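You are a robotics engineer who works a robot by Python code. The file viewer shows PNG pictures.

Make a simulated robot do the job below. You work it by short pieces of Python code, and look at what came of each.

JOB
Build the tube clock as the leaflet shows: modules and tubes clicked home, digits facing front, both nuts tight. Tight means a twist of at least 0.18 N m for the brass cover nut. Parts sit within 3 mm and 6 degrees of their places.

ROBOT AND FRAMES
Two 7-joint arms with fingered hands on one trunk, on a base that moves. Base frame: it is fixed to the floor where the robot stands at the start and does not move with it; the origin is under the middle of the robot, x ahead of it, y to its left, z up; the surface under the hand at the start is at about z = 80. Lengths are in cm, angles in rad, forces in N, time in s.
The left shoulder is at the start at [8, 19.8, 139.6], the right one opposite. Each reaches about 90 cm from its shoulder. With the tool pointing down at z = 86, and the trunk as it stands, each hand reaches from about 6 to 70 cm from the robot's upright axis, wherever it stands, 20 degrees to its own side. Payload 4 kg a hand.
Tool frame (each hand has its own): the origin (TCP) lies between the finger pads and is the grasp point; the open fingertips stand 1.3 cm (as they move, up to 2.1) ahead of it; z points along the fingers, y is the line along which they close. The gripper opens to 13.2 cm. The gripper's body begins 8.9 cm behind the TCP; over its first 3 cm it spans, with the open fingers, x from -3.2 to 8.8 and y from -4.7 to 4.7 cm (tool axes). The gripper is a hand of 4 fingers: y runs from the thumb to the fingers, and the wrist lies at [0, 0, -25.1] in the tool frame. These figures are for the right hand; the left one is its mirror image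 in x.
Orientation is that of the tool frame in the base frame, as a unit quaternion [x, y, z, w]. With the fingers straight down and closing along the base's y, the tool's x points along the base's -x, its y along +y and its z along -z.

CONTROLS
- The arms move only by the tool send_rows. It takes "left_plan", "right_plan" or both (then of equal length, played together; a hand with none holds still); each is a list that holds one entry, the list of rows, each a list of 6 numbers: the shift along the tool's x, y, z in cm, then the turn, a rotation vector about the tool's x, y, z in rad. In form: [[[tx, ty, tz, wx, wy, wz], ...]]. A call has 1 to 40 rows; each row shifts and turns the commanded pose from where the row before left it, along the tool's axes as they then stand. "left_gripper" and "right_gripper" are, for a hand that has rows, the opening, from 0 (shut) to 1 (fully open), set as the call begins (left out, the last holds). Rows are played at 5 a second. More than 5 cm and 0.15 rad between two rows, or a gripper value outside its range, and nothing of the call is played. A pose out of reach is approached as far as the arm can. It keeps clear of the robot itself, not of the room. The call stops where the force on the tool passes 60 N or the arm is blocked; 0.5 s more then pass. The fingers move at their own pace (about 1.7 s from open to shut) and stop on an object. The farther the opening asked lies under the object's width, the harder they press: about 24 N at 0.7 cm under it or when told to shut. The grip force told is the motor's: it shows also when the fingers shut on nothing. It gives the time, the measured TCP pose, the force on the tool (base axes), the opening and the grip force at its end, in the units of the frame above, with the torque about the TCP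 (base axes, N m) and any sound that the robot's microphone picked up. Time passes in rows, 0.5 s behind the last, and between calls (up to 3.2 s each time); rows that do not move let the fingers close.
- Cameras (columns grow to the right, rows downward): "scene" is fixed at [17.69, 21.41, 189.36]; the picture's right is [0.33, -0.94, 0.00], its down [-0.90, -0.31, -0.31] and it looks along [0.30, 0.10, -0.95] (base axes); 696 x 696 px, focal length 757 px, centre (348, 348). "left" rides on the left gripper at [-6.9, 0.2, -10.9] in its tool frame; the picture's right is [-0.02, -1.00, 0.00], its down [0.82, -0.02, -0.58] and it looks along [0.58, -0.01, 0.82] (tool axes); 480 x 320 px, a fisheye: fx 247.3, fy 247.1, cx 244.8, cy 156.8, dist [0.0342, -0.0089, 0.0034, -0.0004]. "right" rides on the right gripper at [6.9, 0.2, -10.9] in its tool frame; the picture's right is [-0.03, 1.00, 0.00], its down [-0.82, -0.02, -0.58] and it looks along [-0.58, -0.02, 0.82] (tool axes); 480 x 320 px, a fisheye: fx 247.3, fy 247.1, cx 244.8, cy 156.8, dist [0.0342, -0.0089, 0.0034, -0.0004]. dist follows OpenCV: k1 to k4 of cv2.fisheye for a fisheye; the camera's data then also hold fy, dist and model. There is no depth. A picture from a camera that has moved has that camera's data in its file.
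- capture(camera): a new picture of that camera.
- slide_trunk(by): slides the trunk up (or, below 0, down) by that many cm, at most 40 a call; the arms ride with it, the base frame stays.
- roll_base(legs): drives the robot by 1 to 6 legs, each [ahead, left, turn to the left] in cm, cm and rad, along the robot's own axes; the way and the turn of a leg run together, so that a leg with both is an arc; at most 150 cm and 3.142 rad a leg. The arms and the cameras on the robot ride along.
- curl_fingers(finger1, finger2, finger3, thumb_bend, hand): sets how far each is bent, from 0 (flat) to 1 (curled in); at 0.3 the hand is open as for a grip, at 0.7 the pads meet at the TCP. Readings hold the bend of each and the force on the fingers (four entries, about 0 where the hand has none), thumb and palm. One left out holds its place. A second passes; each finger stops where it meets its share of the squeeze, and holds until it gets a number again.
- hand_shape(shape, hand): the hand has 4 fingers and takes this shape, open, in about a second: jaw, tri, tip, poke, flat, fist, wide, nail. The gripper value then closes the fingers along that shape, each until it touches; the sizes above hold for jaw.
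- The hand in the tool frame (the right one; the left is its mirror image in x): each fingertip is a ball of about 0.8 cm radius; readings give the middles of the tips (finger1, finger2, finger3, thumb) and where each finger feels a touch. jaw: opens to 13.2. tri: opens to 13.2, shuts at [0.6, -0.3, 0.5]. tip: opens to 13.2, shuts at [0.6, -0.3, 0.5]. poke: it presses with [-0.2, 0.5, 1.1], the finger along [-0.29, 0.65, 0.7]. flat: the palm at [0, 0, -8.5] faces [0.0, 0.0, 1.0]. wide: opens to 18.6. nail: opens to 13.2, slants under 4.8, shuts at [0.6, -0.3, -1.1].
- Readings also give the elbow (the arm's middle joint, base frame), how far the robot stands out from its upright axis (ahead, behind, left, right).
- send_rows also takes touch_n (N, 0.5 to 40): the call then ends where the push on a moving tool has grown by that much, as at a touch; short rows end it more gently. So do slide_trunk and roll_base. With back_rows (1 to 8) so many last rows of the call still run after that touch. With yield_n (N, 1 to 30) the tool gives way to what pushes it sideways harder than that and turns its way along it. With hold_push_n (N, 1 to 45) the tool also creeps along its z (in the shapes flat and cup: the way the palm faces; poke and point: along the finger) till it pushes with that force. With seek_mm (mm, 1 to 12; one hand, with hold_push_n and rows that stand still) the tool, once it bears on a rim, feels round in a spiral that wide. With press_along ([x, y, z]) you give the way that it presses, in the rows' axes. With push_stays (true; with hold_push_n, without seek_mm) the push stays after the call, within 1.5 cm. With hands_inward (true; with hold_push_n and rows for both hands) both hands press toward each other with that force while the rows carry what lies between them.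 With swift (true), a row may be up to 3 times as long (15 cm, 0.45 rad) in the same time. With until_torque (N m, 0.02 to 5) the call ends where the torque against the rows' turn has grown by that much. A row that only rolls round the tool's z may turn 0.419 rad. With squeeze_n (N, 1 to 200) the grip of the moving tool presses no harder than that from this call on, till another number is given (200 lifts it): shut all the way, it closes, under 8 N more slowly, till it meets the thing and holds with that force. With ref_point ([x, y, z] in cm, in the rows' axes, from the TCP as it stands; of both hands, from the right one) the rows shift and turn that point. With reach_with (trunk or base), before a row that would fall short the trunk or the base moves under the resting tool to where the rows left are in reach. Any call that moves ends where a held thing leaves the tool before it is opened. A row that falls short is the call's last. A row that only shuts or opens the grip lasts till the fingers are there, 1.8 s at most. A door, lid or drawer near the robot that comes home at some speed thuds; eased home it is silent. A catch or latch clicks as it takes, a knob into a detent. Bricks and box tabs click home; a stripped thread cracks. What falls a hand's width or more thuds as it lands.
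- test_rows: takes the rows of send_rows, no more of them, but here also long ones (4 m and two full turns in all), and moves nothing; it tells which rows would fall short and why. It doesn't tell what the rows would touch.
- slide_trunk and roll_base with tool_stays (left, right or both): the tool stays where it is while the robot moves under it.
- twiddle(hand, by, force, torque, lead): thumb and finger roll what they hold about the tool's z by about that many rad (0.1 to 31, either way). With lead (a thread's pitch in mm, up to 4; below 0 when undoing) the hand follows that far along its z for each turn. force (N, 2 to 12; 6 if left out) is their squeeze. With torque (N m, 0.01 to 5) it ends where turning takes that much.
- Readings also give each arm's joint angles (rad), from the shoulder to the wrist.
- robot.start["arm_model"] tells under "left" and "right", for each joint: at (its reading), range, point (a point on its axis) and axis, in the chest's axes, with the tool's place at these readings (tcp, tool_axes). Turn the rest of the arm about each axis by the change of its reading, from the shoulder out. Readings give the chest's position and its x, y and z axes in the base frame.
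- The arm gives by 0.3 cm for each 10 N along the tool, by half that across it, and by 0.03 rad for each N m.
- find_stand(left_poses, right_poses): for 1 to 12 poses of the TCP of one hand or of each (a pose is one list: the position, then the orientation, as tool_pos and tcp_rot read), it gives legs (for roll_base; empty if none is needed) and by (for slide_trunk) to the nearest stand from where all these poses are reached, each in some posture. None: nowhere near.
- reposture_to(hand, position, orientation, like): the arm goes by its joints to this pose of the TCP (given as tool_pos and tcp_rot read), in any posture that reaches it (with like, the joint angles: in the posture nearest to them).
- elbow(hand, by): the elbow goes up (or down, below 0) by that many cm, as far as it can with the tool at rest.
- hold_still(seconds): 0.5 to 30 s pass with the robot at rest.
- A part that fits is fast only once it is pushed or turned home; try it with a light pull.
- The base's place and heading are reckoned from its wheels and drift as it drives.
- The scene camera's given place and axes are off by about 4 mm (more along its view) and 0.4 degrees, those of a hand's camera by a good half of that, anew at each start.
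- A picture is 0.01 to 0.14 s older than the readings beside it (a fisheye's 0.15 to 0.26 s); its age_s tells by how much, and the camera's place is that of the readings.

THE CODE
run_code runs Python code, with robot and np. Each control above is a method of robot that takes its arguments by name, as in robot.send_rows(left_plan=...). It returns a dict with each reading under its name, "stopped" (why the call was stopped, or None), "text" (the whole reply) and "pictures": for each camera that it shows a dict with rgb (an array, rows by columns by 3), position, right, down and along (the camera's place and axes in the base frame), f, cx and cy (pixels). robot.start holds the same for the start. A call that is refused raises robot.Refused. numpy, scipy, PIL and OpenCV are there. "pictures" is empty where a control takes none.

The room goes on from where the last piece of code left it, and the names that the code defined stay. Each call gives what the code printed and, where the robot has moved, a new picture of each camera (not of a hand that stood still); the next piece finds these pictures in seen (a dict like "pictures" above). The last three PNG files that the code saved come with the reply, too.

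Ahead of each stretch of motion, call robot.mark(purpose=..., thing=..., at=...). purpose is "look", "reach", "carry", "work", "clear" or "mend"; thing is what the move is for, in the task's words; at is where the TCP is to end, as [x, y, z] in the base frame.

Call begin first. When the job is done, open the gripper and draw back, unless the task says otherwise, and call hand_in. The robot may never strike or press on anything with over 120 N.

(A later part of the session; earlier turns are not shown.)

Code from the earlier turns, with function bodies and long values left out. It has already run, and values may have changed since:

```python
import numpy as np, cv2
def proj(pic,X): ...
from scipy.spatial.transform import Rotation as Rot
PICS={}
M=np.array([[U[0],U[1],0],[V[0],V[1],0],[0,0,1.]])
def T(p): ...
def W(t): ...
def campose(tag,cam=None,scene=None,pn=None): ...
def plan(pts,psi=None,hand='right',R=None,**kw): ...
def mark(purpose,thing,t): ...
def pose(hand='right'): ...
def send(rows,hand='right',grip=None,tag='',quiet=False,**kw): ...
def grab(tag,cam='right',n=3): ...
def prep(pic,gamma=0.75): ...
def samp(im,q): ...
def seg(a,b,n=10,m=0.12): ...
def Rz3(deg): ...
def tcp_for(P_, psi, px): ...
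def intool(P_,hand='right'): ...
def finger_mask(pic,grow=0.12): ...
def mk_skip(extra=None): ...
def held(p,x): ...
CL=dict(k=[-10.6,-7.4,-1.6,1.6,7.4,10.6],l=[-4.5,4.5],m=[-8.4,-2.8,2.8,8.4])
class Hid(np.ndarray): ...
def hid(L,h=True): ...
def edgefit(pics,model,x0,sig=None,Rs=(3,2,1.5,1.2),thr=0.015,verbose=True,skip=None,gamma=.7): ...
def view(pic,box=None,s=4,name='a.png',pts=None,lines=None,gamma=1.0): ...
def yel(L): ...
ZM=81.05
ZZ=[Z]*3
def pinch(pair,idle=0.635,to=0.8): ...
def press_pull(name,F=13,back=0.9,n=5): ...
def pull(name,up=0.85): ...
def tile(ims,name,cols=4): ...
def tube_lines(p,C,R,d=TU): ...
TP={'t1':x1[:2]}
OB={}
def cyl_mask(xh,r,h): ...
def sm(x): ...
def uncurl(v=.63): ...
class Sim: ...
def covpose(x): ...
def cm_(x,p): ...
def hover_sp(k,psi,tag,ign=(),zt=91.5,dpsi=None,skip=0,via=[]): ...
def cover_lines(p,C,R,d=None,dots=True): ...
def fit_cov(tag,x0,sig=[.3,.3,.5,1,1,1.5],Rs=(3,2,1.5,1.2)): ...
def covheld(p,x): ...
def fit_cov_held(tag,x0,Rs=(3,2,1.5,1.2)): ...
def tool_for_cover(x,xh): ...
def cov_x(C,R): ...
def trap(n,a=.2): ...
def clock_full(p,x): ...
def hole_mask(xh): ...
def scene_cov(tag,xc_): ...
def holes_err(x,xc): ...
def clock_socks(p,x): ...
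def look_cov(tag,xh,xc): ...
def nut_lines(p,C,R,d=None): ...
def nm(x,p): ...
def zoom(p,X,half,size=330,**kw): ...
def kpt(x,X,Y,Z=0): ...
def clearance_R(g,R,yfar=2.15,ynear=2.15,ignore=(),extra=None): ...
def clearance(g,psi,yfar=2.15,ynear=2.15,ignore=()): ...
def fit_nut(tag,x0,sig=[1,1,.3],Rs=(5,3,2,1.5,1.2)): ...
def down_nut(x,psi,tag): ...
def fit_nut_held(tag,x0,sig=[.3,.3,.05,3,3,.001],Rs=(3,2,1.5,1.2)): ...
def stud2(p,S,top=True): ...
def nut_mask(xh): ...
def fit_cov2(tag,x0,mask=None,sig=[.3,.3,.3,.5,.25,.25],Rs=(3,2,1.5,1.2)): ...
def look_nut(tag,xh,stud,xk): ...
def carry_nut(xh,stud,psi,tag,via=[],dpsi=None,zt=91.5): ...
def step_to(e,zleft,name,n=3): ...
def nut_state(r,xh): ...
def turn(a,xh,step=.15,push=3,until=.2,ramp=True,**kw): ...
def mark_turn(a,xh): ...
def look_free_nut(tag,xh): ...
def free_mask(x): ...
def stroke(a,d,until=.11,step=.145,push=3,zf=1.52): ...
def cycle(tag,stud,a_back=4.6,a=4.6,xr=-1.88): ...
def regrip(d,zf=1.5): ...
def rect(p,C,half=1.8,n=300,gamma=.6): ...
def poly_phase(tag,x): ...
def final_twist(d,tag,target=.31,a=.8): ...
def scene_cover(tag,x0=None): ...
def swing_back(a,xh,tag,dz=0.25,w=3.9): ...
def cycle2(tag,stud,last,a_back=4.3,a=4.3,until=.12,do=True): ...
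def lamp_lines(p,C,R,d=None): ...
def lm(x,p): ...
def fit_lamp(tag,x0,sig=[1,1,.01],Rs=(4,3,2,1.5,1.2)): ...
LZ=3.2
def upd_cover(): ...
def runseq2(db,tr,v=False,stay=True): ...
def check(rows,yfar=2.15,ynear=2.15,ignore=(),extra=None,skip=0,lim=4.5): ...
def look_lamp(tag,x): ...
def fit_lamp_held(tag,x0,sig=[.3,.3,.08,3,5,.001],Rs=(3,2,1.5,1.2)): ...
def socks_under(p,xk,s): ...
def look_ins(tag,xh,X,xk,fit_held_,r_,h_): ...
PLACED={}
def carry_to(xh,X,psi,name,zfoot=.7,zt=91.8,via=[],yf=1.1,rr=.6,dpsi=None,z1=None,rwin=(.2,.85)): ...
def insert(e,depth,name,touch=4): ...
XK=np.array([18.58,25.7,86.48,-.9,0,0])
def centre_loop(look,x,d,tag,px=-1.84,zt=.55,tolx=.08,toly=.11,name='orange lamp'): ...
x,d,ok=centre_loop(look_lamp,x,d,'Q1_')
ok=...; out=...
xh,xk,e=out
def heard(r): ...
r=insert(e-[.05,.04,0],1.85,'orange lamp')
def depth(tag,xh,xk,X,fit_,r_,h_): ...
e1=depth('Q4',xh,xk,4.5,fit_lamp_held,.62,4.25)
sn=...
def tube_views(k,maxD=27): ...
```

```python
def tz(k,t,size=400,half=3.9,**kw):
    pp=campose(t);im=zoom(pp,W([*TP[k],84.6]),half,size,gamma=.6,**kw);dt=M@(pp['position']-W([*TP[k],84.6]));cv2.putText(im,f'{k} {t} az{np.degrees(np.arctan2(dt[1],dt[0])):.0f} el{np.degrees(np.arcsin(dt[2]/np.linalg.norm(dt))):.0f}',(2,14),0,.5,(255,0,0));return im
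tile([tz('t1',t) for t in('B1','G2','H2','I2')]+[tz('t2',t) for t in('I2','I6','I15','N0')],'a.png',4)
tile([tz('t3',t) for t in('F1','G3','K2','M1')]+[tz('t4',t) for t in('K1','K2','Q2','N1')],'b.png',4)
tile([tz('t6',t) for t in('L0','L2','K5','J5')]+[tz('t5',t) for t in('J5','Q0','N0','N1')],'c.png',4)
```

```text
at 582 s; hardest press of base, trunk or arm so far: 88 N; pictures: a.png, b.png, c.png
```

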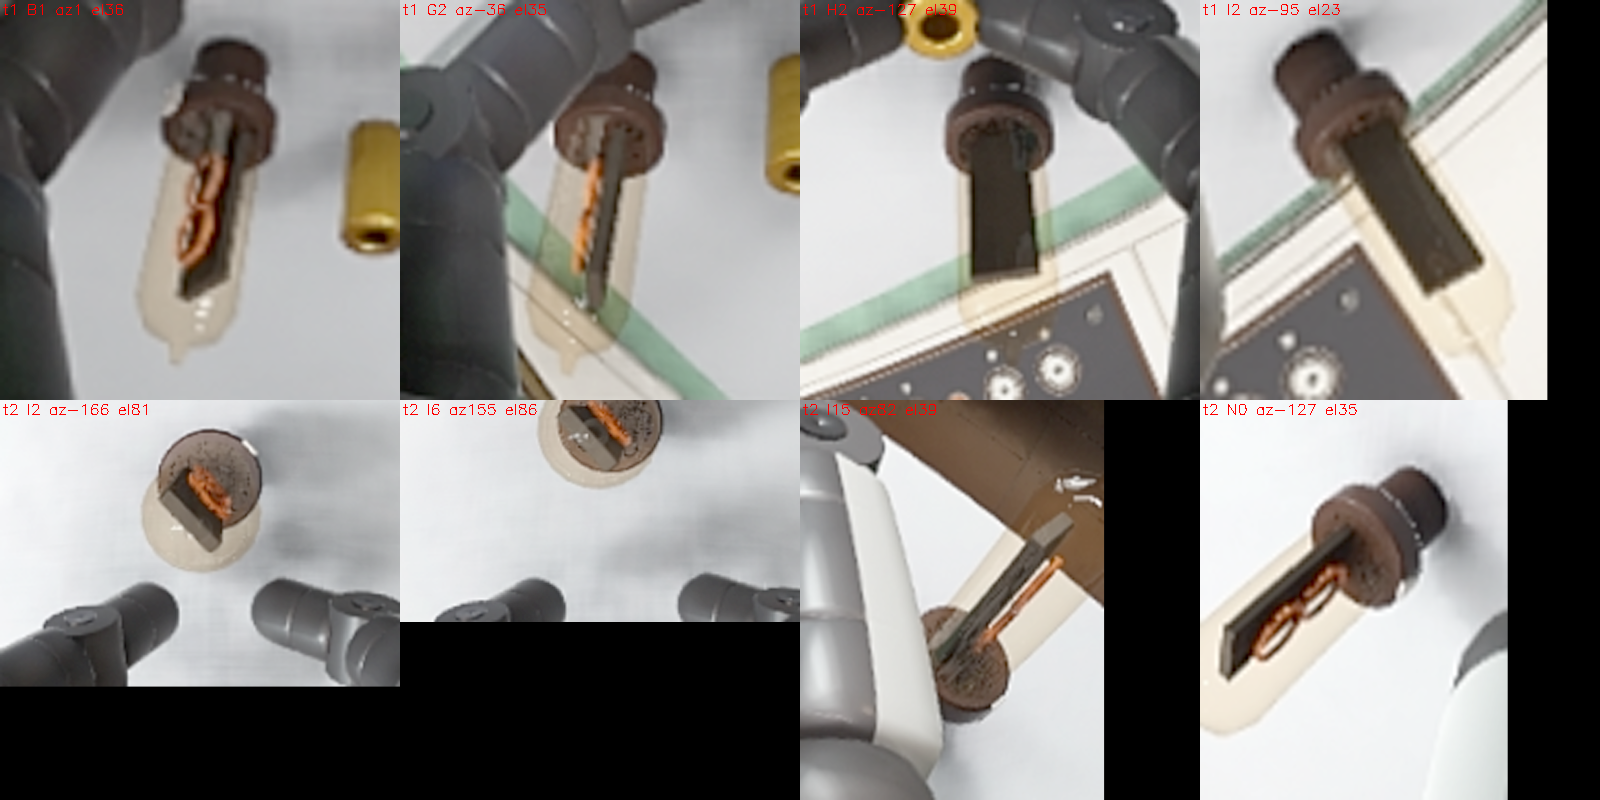

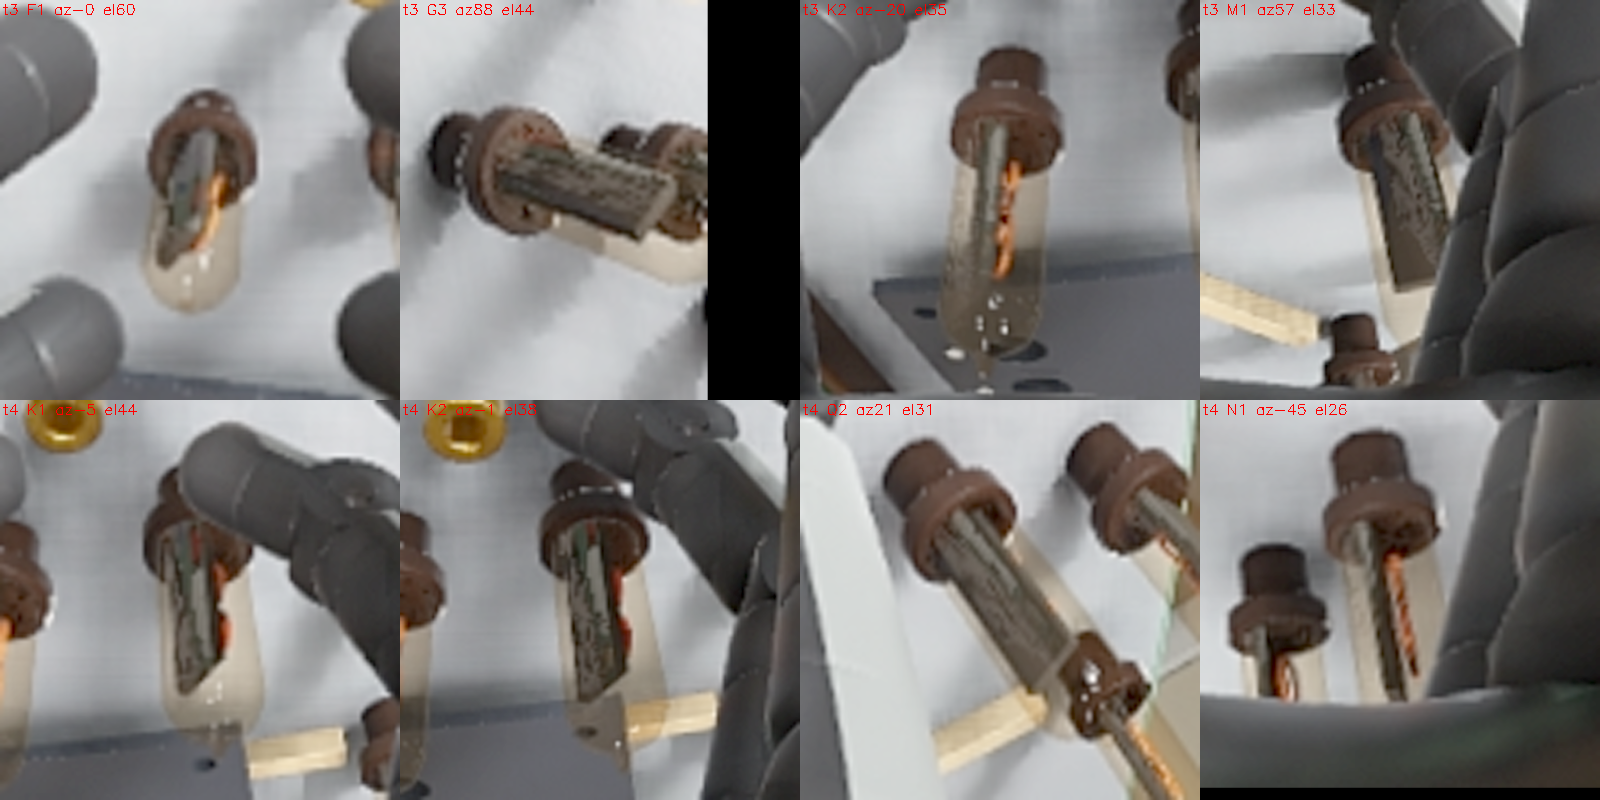

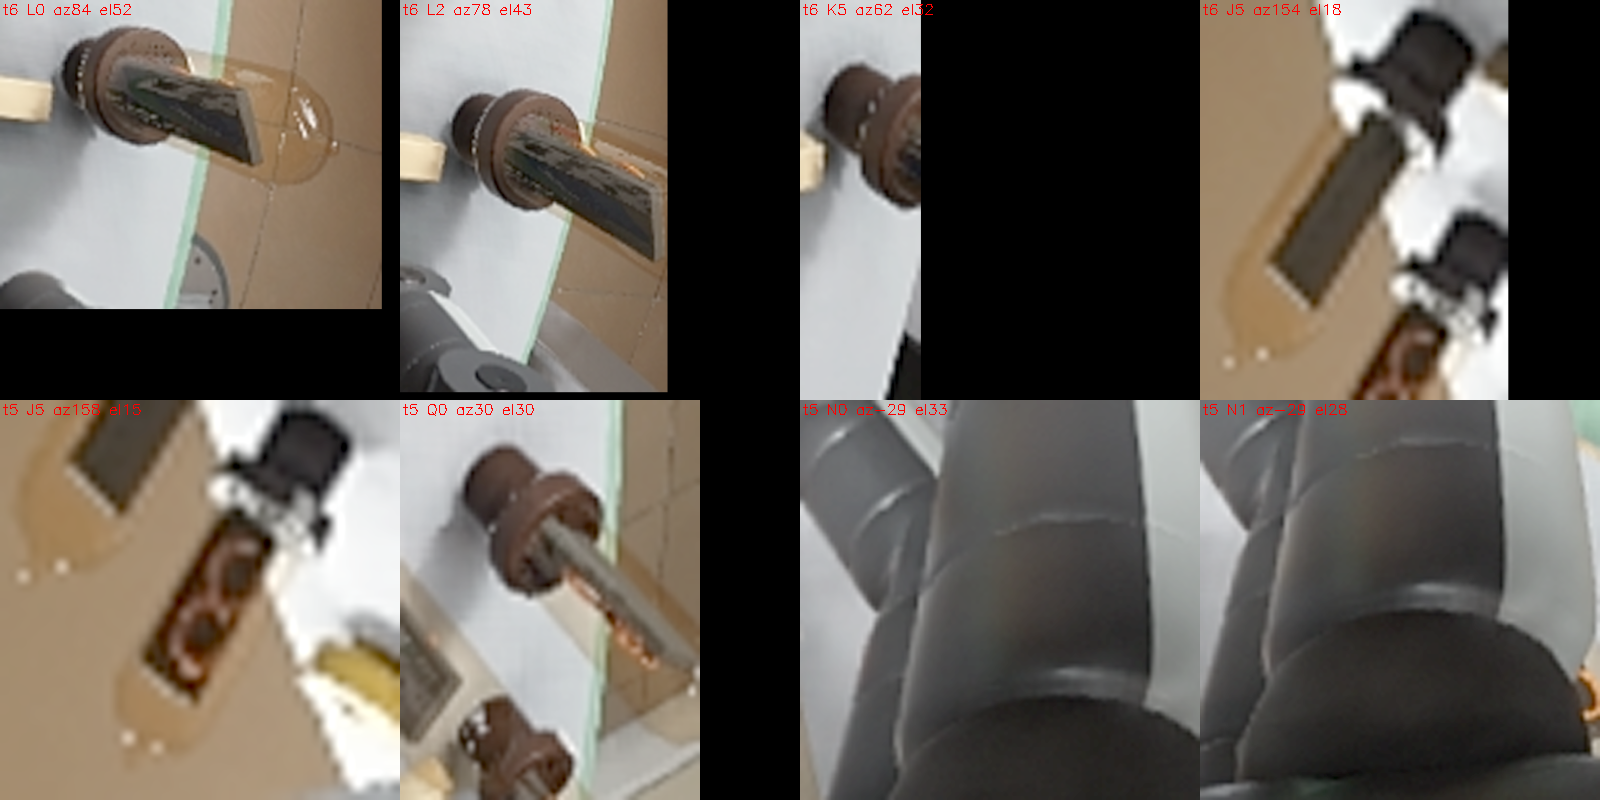

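```python
PL=dict(w=.62,t=.1,o=-.2,z1=5.5)
def plate_lines(p,C,R,d=None,z0=3.3):
    """R: columns = front, side, up of the tube"""
    d=d or PL;P_=lambda a,b,z:C+R@[d['o']+a*d['t'],b*d['w'],z];cl=R.T@(p['position']-C)
    vf={1:cl[0]>d['o']+d['t'],-1:cl[0]<d['o']-d['t']};vs={1:cl[1]>d['w'],-1:cl[1]<-d['w']};L=[]
    edge_on=abs(cl[0])<0.55*abs(cl[1])
    for a in(1,-1):
        for b in(1,-1):
            sil=vf[a]!=vs[b]
            L.append(hid(seg(P_(a,b,z0),P_(a,b,d['z1']),10,.03),(not sil)));
            if a==1 and edge_on:L[-1]=hid(seg(P_(a,b,d['z1']-.45),P_(a,b,d['z1']),10,.03),not sil)
    for a in(1,-1):L.append(hid(seg(P_(a,-1,d['z1']),P_(a,1,d['z1']),10,.08),vf[a]))
    for b in(1,-1):L.append(hid(seg(P_(-1,b,d['z1']),P_(1,b,d['z1']),3,.25),vs[b]))
    return L
def tubeR(phi): return M.T@Rz3(phi)
TY=dict(t1=57,t2=170,t3=-110,t4=-130,t5=115,t6=-60)
VW=dict(t1=['B1','G2','H1','H2','I2'],t2=['I1','I2','I15','N0'],t3=['F1','G3','K2','M1','M3'],t4=['K1','K2','Q2','N1'],t5=['J5','J4','Q0','Q2'],t6=['L0','L2','J5','Q2'])
POS={}
for k in VW:
    for t in VW[k]:
        p=campose(t);POS[k,t]=edgefit([p],lambda x,pp:tube_lines(pp,W([x[0],x[1],ZM]),np.eye(3)),TP[k]+([0.05,.6] if False else 0),sig=[.3,.3],skip=mk_skip(),Rs=(3,2,1.5,1.2),verbose=False)
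items=[(k,t) for k in VW for t in VW[k]];pics=[campose(t) for k,t in items];ids={id(p):it for p,it in zip(pics,items)};ks=list(TY);pk=list(PL)
def pm(x,p):
    k,t=ids[id(p)];return plate_lines(p,W([*POS[k,t],ZM]),tubeR(x[ks.index(k)]),dict(zip(pk,x[6:])))
xp=edgefit(pics,pm,np.r_[[TY[k] for k in ks],[PL[k] for k in pk]],sig=[15]*6+[.1,.05,.1,.3],skip=mk_skip(),Rs=(3,2.5,2,1.5,1.2))
TY.update(dict(zip(ks,map(float,xp[:6]))));PL.update(dict(zip(pk,map(float,xp[6:]))))
ims=[tz(k,t,300,lines=pm(xp,p)) for (k,t),p in zip(items,pics)];tile(ims[:15],'a.png',5);tile(ims[15:],'b.png',5)
```

```text
fit [  60.83  163.92 -122.87 -131.81  135.3   -60.03    0.59    0.14   -0.25
    5.35] n 664 / 1716 med 0.22
at 582 s; hardest press of base, trunk or arm so far: 88 N; pictures: a.png, b.png
```

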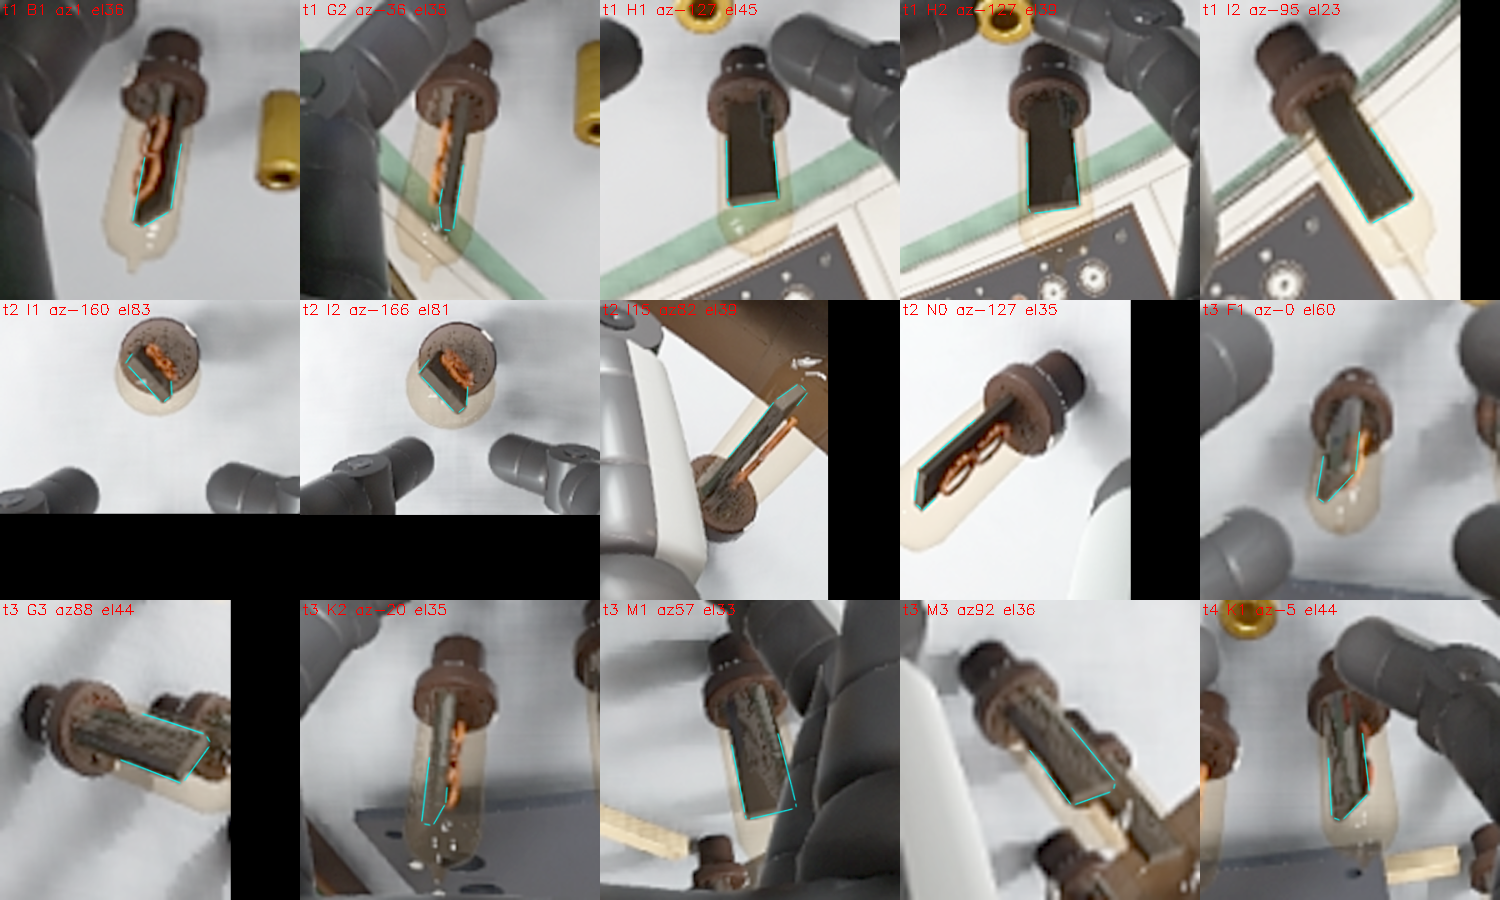

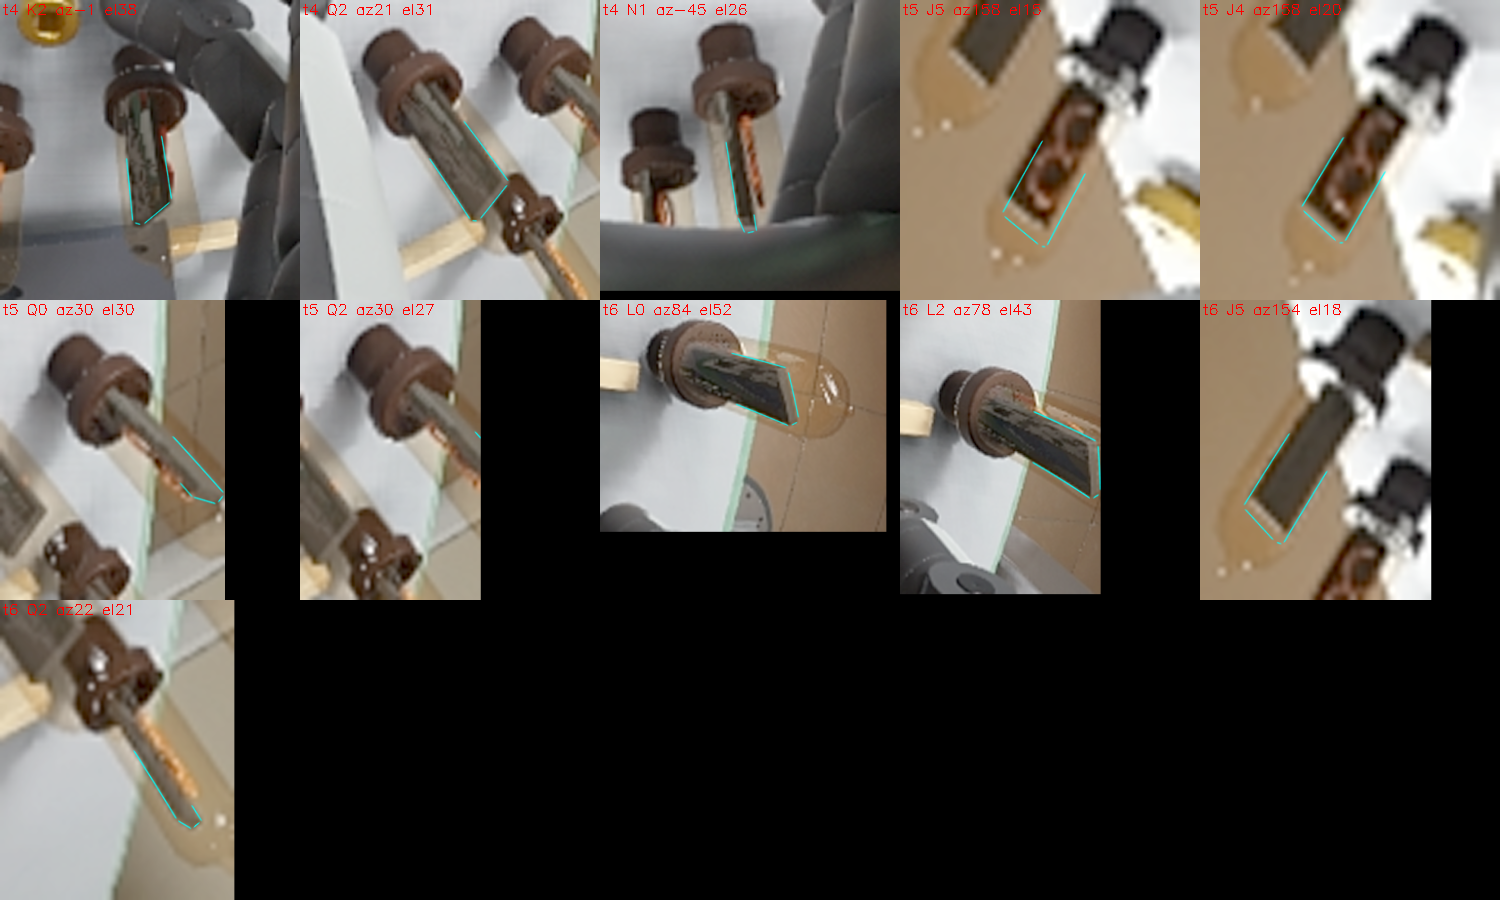

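```python
import itertools
TY['t5']=128.;TY['t3']=-120.
XK=np.array([18.6,25.68,86.48,-.92,0,0]);upd_cover()
PLACED['laR']=(4.5,.6,2.7)
for k,X in(('laL',-4.5),('laR',4.5)):OB[k]=[(*kpt(XK,X,-2.21)[:2],.56,88.75),(*kpt(XK,X,-2.21)[:2],.25,89.15)]
TZ=4.95;TD=1.55
def tube_ob(u,v,z0): return [(u,v,.92,z0+6.3),(u,v,.5,z0+6.9),(u,v,1.15,z0+2.0)]
for k in TP:OB[k]=tube_ob(*TP[k],ZM)
OB0=dict(OB)
from functools import lru_cache
@lru_cache(None)
def cpick(k,gone,psi):
    global OB
    OB={a:b for a,b in OB0.items() if a not in gone and a!=k and a not in('cover','base','org')}
    return clearance(tcp_for([*TP[k],ZM+TZ],psi,-1.82),psi,2.35,2.35)[0]
@lru_cache(None)
def cplace(i,psi):
    global OB
    OB={a:b for a,b in OB0.items() if a in('laL','laR','nutBL','nutBR','org')}
    for j in range(i):OB[f'p{j}']=tube_ob(*kpt(XK,CL['k'][j],-2.21)[:2],86.48-TD)
    return clearance(tcp_for(kpt(XK,CL['k'][i],-2.21,TZ-TD),psi,-1.82),psi,2.2,2.2)[0]
print([[ (ps_,cplace(i,ps_)) for ps_ in(-90,-60,-45,-30,0,30,45,60,90)] for i in range(6)])
DL={k:((-91-TY[k]+180)%360)-180 for k in TY};print(DL)
res=[]
for perm in itertools.permutations(['t2','t3','t4','t5','t6']):
    tot=0;plan_=[];last=0;mn=9
    for i,k in enumerate(perm):
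        best=None
        for pp in range(-90,91,10):
            pk_=int(round(pp-DL[k]));c=min(cpick(k,frozenset(perm[:i]),pk_),cplace(i,pp)+.3)
            if c<.6:continue
            cost=abs(pk_-last)+.8*abs(pp)+40*max(0,1.2-c)
            if best is None or cost<best[0]:best=(cost,k,pk_,pp,c)
        if best is None:tot=1e9;break
        tot+=best[0];plan_.append(best[1:]);last=best[3]
    res.append((tot,plan_))
OB=dict(OB0);res.sort(key=lambda t:t[0])
for r_ in res[:8]:print(round(r_[0]),r_[1])
```

```text
[[(-90, 2.29), (-60, 1.73), (-45, 1.12), (-30, 0.93), (0, 2.12), (30, 0.93), (45, 1.17), (60, 1.83), (90, 1.7)], [(-90, -1.0), (-60, -0.13), (-45, 0.58), (-30, 0.51), (0, 1.25), (30, 0.51), (45, 0.5), (60, -0.23), (90, -1.0)], [(-90, 0.06), (-60, 0.68), (-45, 1.12), (-30, 0.93), (0, 2.12), (30, 0.93), (45, 1.06), (60, 0.62), (90, 0.06)], [(-90, -1.0), (-60, -0.13), (-45, 0.58), (-30, 0.51), (0, 1.25), (30, 0.51), (45, 0.5), (60, -0.23), (90, -1.0)], [(-90, 0.06), (-60, 0.68), (-45, 1.12), (-30, 1.6), (0, 2.47), (30, 1.54), (45, 1.06), (60, 0.62), (90, 0.06)], [(-90, -1.0), (-60, -0.13), (-45, 0.58), (-30, 1.17), (0, 2.15), (30, 1.1), (45, 0.5), (60, -0.23), (90, -1.0)]]
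{'t1': -151.82639699676153, 't2': 105.08414782331391, 't3': 29.0, 't4': 40.8050324885902, 't5': 141.0, 't6': -30.97196023362693}
318 [('t6', 1, -30, 1.23), ('t5', -131, 10, 1.19), ('t4', -41, 0, 1.67), ('t3', -19, 10, 1.19), ('t2', -55, 50, 1.21)]
322 [('t6', 1, -30, 1.23), ('t5', -131, 10, 1.19), ('t4', -41, 0, 1.67), ('t2', -95, 10, 1.19), ('t3', 1, 30, 1.84)]
348 [('t5', -71, 70, 1.66), ('t6', 41, 10, 1.19), ('t4', -41, 0, 1.67), ('t3', -19, 10, 1.19), ('t2', -55, 50, 1.21)]
352 [('t5', -71, 70, 1.66), ('t6', 41, 10, 1.19), ('t4', -41, 0, 1.67), ('t2', -95, 10, 1.19), ('t3', 1, 30, 1.84)]
355 [('t6', 1, -30, 1.23), ('t2', -95, 10, 1.19), ('t5', -91, 50, 1.21), ('t4', -41, 0, 1.55), ('t3', -9, 20, 2.16)]
355 [('t6', 1, -30, 1.23), ('t5', -131, 10, 1.19), ('t2', -55, 50, 1.21), ('t4', -41, 0, 1.55), ('t3', -9, 20, 2.16)]
357 [('t5', -71, 70, 1.66), ('t4', -41, 0, 1.55), ('t3', -9, 20, 1.3900000000000001), ('t6', 21, -10, 1.25), ('t2', -55, 50, 1.21)]
359 [('t5', -71, 70, 1.66), ('t4', -41, 0, 1.55), ('t6', 1, -30, 1.23), ('t3', -29, 0, 1.55), ('t2', -55, 50, 1.21)]
at 582 s; hardest press of base, trunk or arm so far: 88 N; pictures: none, as the robot has not moved
```

```python
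def tube_all(p,C,R): return tube_lines(p,C,R)+plate_lines(p,C,R)
def fit_tube(tag,x0,sig=[1,1,.2,15],Rs=(5,3,2,1.5,1.2)):
    p=campose(tag);x=edgefit([p],lambda x,pp:tube_lines(pp,W(x),np.eye(3)),x0[:3],sig=[sig[0],sig[1],.02],skip=mk_skip(),Rs=Rs,verbose=False)
    return edgefit([p],lambda x,pp:tube_all(pp,W(x[:3]),tubeR(x[3])),np.r_[x,x0[3]],sig=sig,skip=mk_skip(),Rs=(2.5,2,1.5,1.2))
def look_tube(tag,x):
    grab(tag);p=campose(tag);x=fit_tube(tag,x);d=intool(x[:3]+[0,0,TZ]);print('glass in tool',d.round(2),'digit az',x[3].round(1))
    C,R=W(x[:3]),tubeR(x[3]);tile([view(p,(200,70,280,210),6,None,gamma=.7),view(p,(200,70,280,210),6,None,lines=tube_all(p,C,R),pts=[C+R@[1.15,0,1.7]],gamma=.7)],'b.png',2);return x,d
def hover_tube(k,psi,tag,zt=94,z0=None,dpsi=None,skip=1,ign=(),off=[.12,0,0],via=[],rwin=(.2,.8)):
    x=np.r_[np.array([*TP[k],81.0])+off,TY[k]];g=tcp_for(x[:3]+[0,0,TZ],psi,-1.82);h=g+[0,0,2.2];p0=T(pose()[0])
    rows=plan([[p0[0],p0[1],z0 or zt]]+via+[[g[0],g[1],zt],h],psi=psi,dpsi=dpsi,rwin=rwin,rad=1.8)+ZZ
    if not check(rows,2.3,2.3,skip=skip,ignore=ign):return None
    mark('reach','tube',h);r=send(rows);return look_tube(tag,x)
p0=T(pose()[0]);mark('clear','orange lamp',p0+[0,0,2.5]);uncurl(.607)
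o=hover_tube('t6',8,'R0',zt=91.5,z0=91.9)
```

```text
open [[1.83, 2.4, 0.48], [-1.87, 2.41, 0.5], [-1.83, -2.55, 0.5], [1.79, -2.38, 0.45]] [0.0, 0.0, 0.0, 0.0, 0.0, 0.1]
rows 14 clearance (0.78, 't6', 10) inward 2.3 j2 min -0.38 j4 min 0.66 j6 max 2.48 j7 -1.46 -0.79 | every row is in reach
t=586.0 uvz=[32.6   2.86 88.74] psi=7.8 tilt=[-0.22  0.26] F=[-0.5  0.1  1. ] Tq=[ 0.03 -0.02  0.02] w=3.4 g=0.1 ff=[0.0, 0.0, 0.0, 0.0, 0.1, 0.1] stop=None
   q [0.377, -0.363, 1.031, 1.203, 2.25, 2.381, -1.403] elbow [ 21.5 -25.7 108.5] chest z 134.98
   >> right joints allow a turn about the tool's z of: [4.712, -1.745] | hardest press of base, trunk or arm so far: 88 N | stops so far: 3
   meas-cmd [0.05 0.05 0.09] [ 0.26  0.22 -0.17]
fit [ 30.33   2.6   80.97 -63.49] n 51 / 150 med 0.26
glass in tool [-2.24 -0.07  2.77] digit az -63.5
at 586 s; hardest press of base, trunk or arm so far: 88 N; pictures: scene, right, b.png
```

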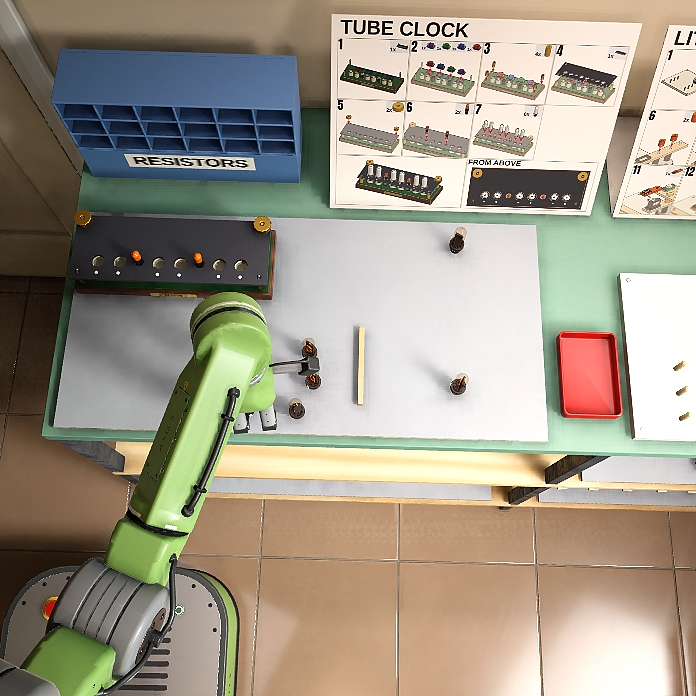

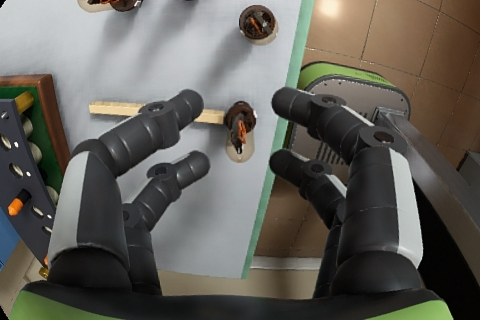

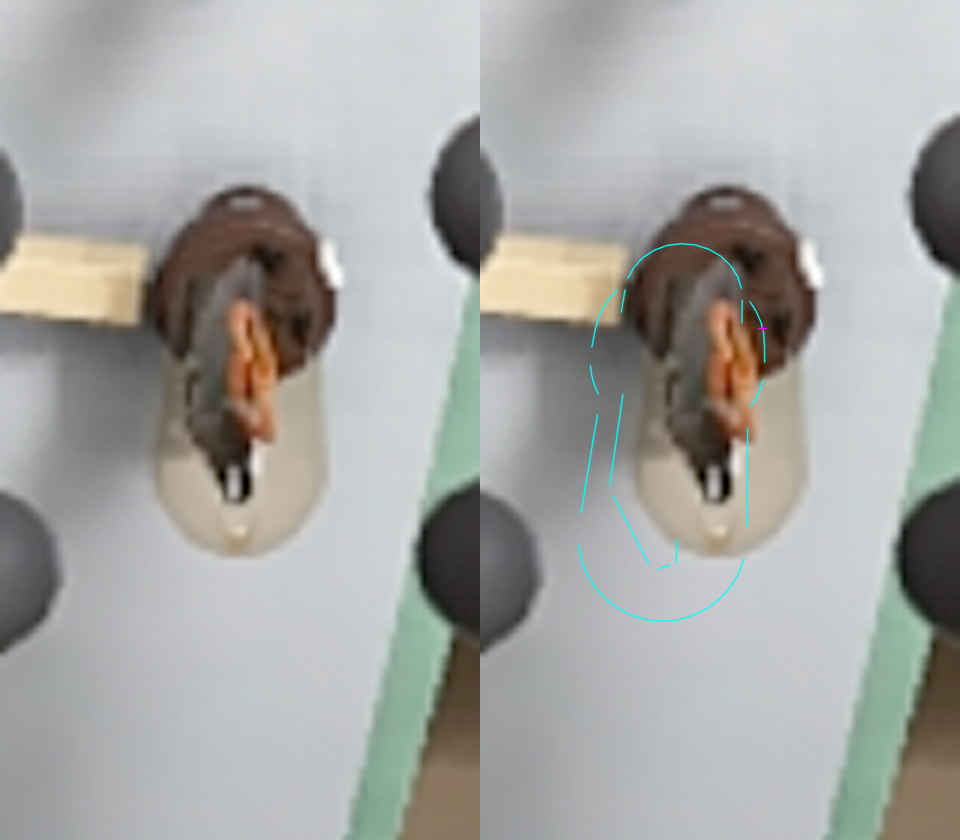

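```python
def edge_score(p,im,Ls,sk=None):
    Ls=[np.asarray(L) for L in Ls if not isinstance(L,Hid)];Q=[np.atleast_2d(proj(p,L)) for L in Ls];N=np.concatenate([np.gradient(q,axis=0) for q in Q]);Q=np.concatenate(Q)
    N=np.stack([N[:,1],-N[:,0]],1);N/=np.linalg.norm(N,axis=1,keepdims=True)+1e-9
    g=np.linalg.norm(samp(im,Q+.9*N)-samp(im,Q-.9*N),axis=-1)
    if sk is not None:g=g*~sk(p,Q)
    return np.minimum(g,.25).sum()
def fit_tube(tag,x0,sig=[1,1,.15,15],rng=.9):
    p=campose(tag);im=prep(p,.7);sk=mk_skip();x0=np.array(x0,float);g=np.arange(-rng,rng+.01,.075)
    S=[(edge_score(p,im,tube_lines(p,W(x0[:3]+[a,b,0]),np.eye(3)),sk),a,b) for a in g for b in g];_,a,b=max(S);x=x0[:3]+[a,b,0]
    x=edgefit([p],lambda x,pp:tube_lines(pp,W(x),np.eye(3)),x,sig=[1,1,.02],skip=sk,Rs=(2,1.5,1.2),verbose=False)
    S=[(edge_score(p,im,plate_lines(p,W(x),tubeR(x0[3]+a)),sk)/sum(len(L) for L in plate_lines(p,W(x),tubeR(x0[3]+a)) if not isinstance(L,Hid)),a) for a in np.arange(-15,15.1,1.5)];ph=x0[3]+max(S)[1]
    return edgefit([p],lambda x,pp:tube_all(pp,W(x[:3]),tubeR(x[3])),np.r_[x,ph],sig=sig,skip=sk,Rs=(1.5,1.2,1.2))
def show_tube(tag,x):
    p=campose(tag);C,R=W(x[:3]),tubeR(x[3]);tile([view(p,(200,70,280,210),6,None,gamma=.7),view(p,(200,70,280,210),6,None,lines=tube_all(p,C,R),pts=[C+R@[1.15,0,1.7]],gamma=.7)],'b.png',2)
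def look_tube(tag,x,rng=.9):
    grab(tag);x=fit_tube(tag,x,rng=rng);d=intool(x[:3]+[0,0,TZ]);print('glass in tool',d.round(2),'digit az',x[3].round(1));show_tube(tag,x);return x,d
x=fit_tube('R0',np.r_[TP['t6']+[.12,0],81.0,TY['t6']]);d=intool(x[:3]+[0,0,TZ]);print(d.round(2));show_tube('R0',x)
x5=fit_tube('R0',np.r_[TP['t5']+(x[:2]-TP['t6']),81.0,TY['t5']],rng=.45);p=campose('R0');tile([zoom(p,W(x5[:3]+[0,0,3]),2.2,500,gamma=.6,lines=l) for l in(None,tube_all(p,W(x5[:3]),tubeR(x5[3])))],'c.png',2)
```

```text
fit [ 31.25   2.07  80.99 -62.62] n 103 / 150 med 0.17
[-1.41  0.58  2.75]
fit [ 38.45   1.76  81.11 142.46] n 73 / 150 med 0.27
at 586 s; hardest press of base, trunk or arm so far: 88 N; pictures: b.png, c.png
```

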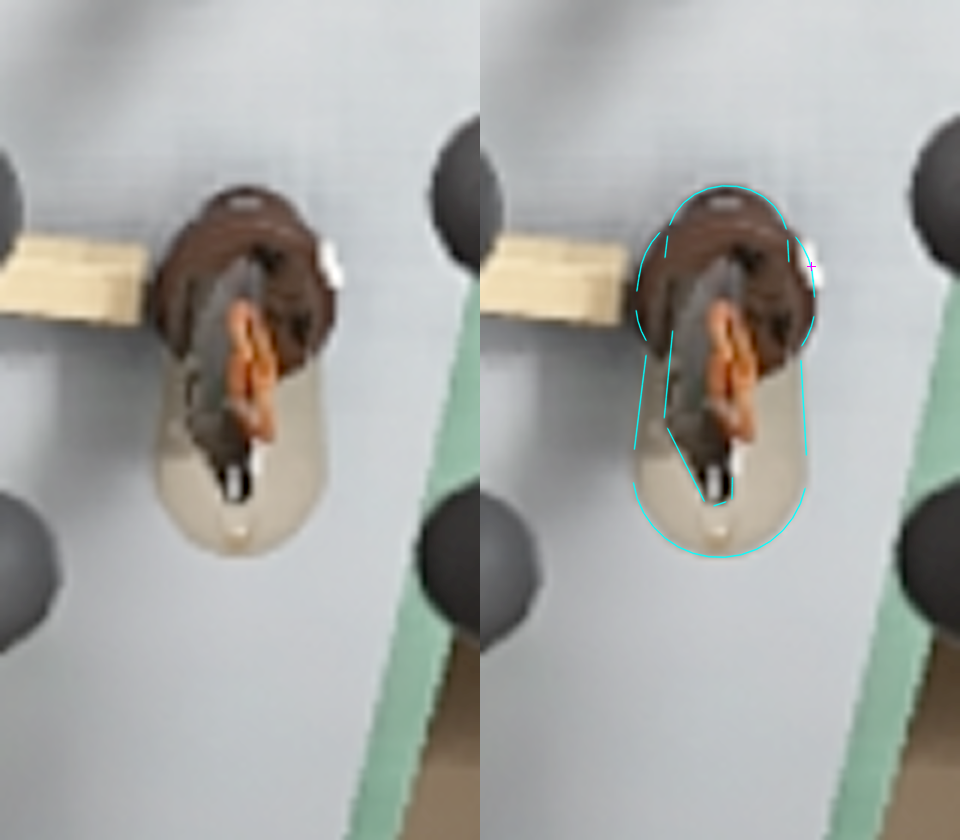

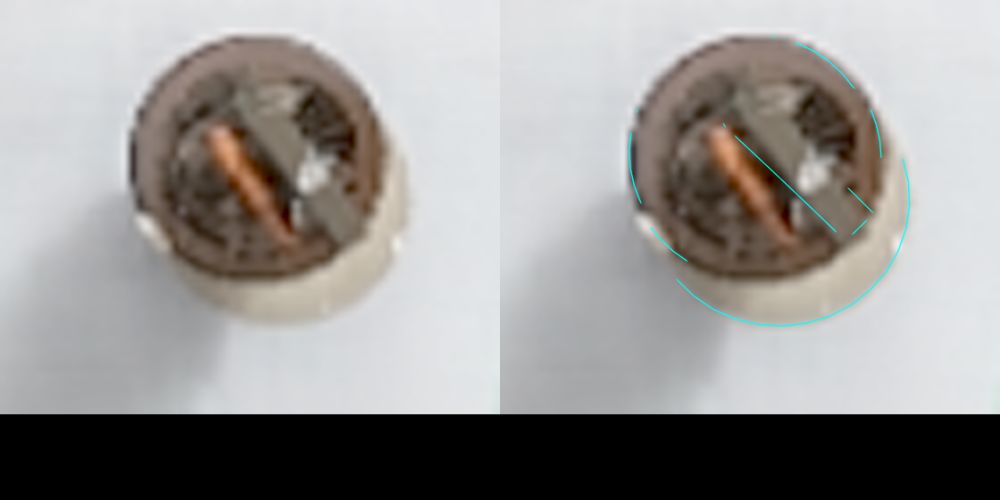

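```python
import inspect
p=campose('R0');view(p,None,2,'a.png',gamma=.7);show_tube('R0',x);print(x,d,T(pose()[0]))
```

```text
[ 31.24750057   2.07300807  80.98574168 -62.61716043] [-1.4073413   0.57591971  2.7547133 ] [32.56671929  2.8318416  88.68975186]
at 586 s; hardest press of base, trunk or arm so far: 88 N; pictures: a.png, b.png
```

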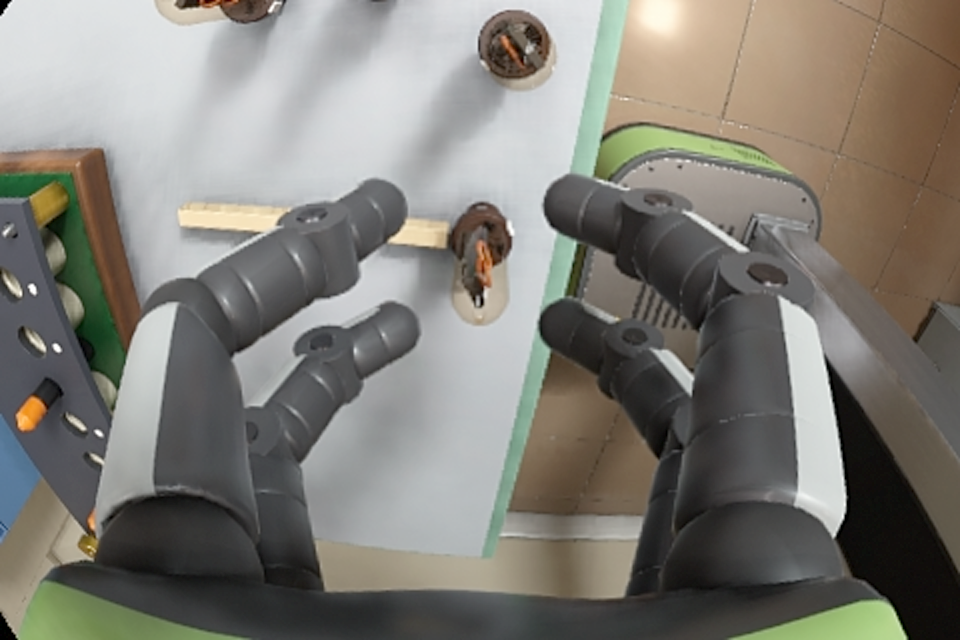

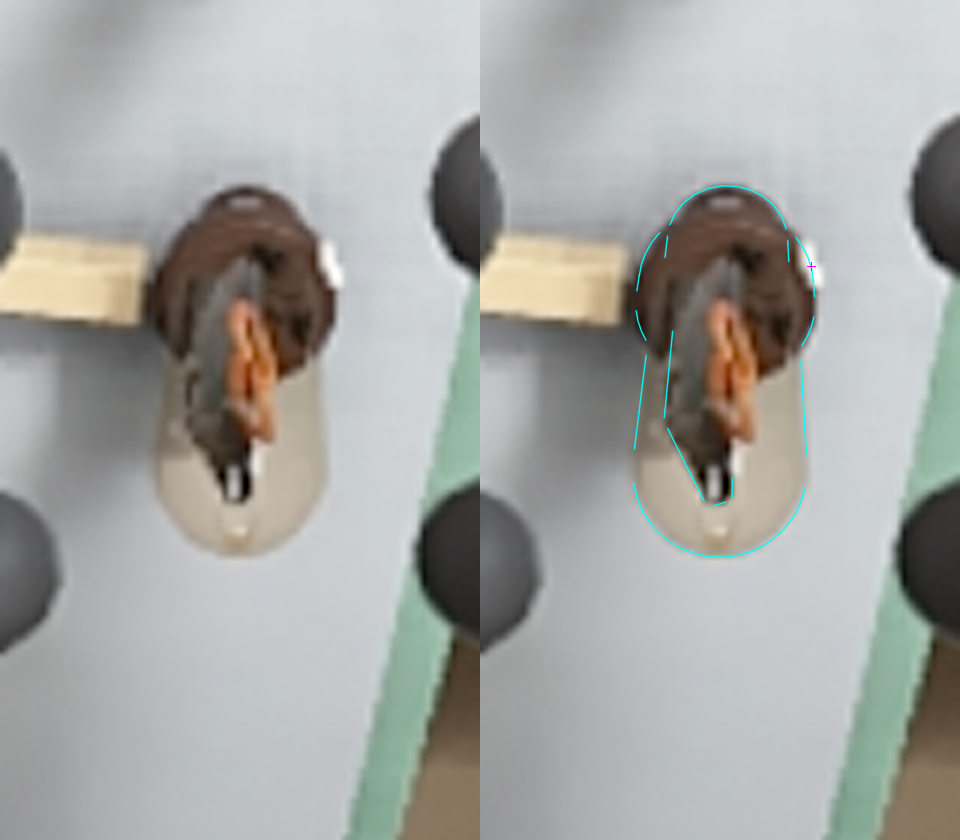

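```python
x,d,ok=centre_loop(look_tube,x,d,'R1',px=-1.83,zt=.5,name='tube');print(ok,x,d,T(pose()[0]))
```

```text
fit [ 30.75   2.61  80.98 -62.18] n 101 / 150 med 0.18
glass in tool [-2.27 -0.65  0.56] digit az -62.2
fit [ 30.73   2.52  80.97 -61.94] n 107 / 150 med 0.19
glass in tool [-1.99 -0.12  0.58] digit az -61.9
fit [ 30.71   2.52  81.02 -62.81] n 108 / 150 med 0.2
glass in tool [-1.89 -0.03  0.52] digit az -62.8
True [ 30.71229171   2.52027943  81.0159696  -62.8068672 ] [-1.89328905 -0.03228397  0.52269649] [32.59378189  2.74542215 86.48375598]
at 589 s; hardest press of base, trunk or arm so far: 88 N; pictures: scene, right, b.png
```

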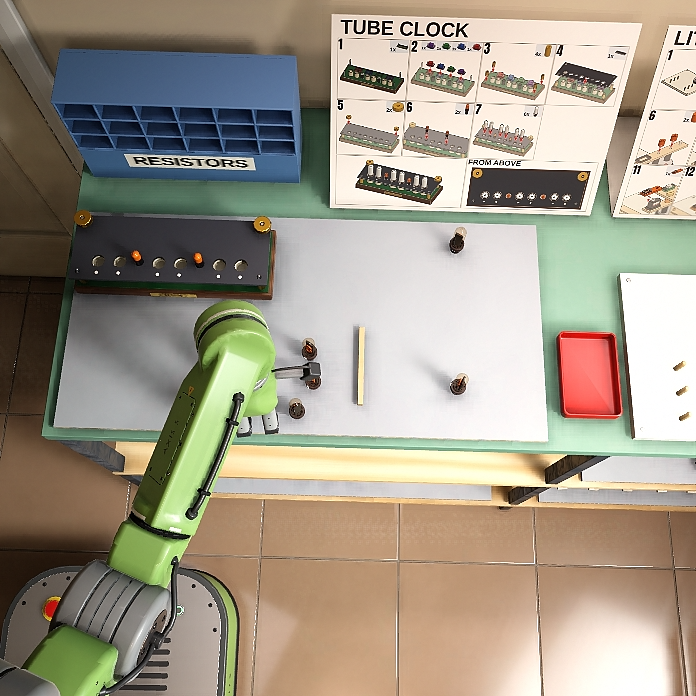

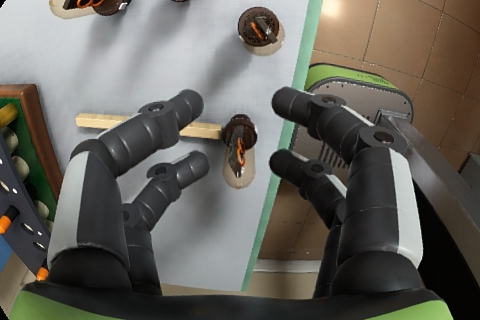

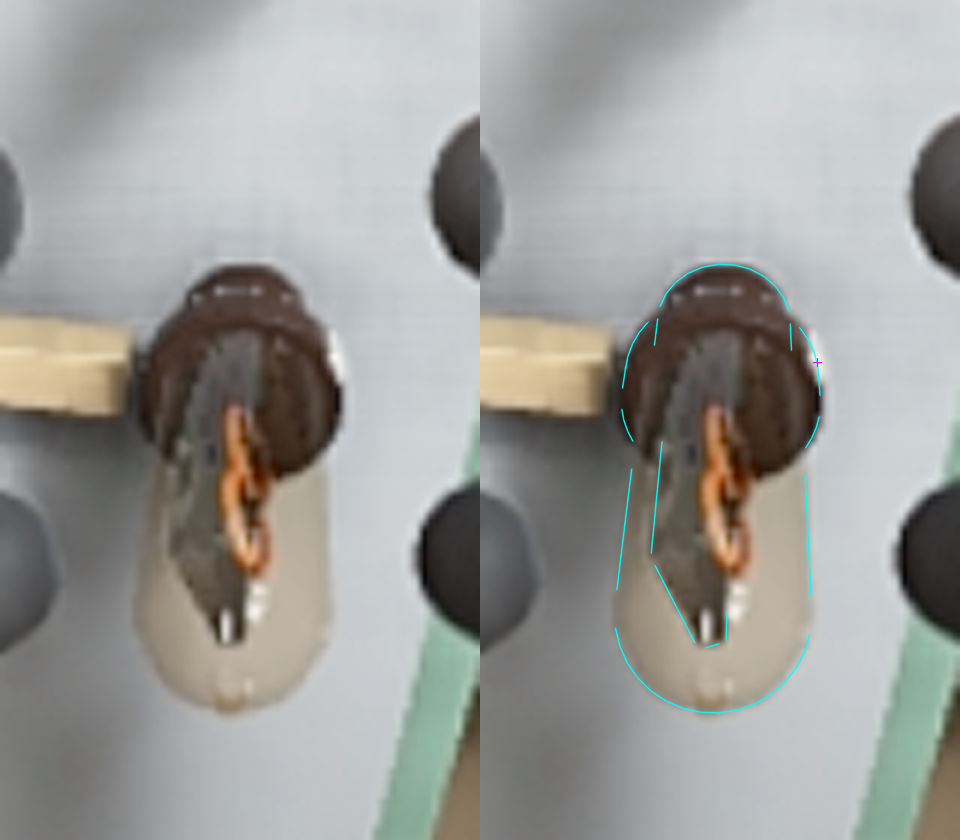

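```python
print(ZZ)
for t in ['R0','R10','R11','R12']:
    print(t,T(PICS[t]['tool_pos']).round(2),Rot.from_matrix(M@PICS[t]['tool_R']).as_euler('ZYX',degrees=True).round(2))
```

```text
[[0.0, 0.0, 0.0, 0.0, 0.0, 0.0], [0.0, 0.0, 0.0, 0.0, 0.0, 0.0], [0.0, 0.0, 0.0, 0.0, 0.0, 0.0]]
R0 [32.57  2.83 88.69] [   7.92    0.08 -179.87]
R10 [33.09  2.27 86.48] [   7.89    0.11 -179.82]
R11 [32.73  2.67 86.49] [   7.87    0.13 -179.79]
R12 [32.59  2.75 86.48] [   7.86    0.14 -179.77]
at 589 s; hardest press of base, trunk or arm so far: 88 N; pictures: none, as the robot has not moved
```

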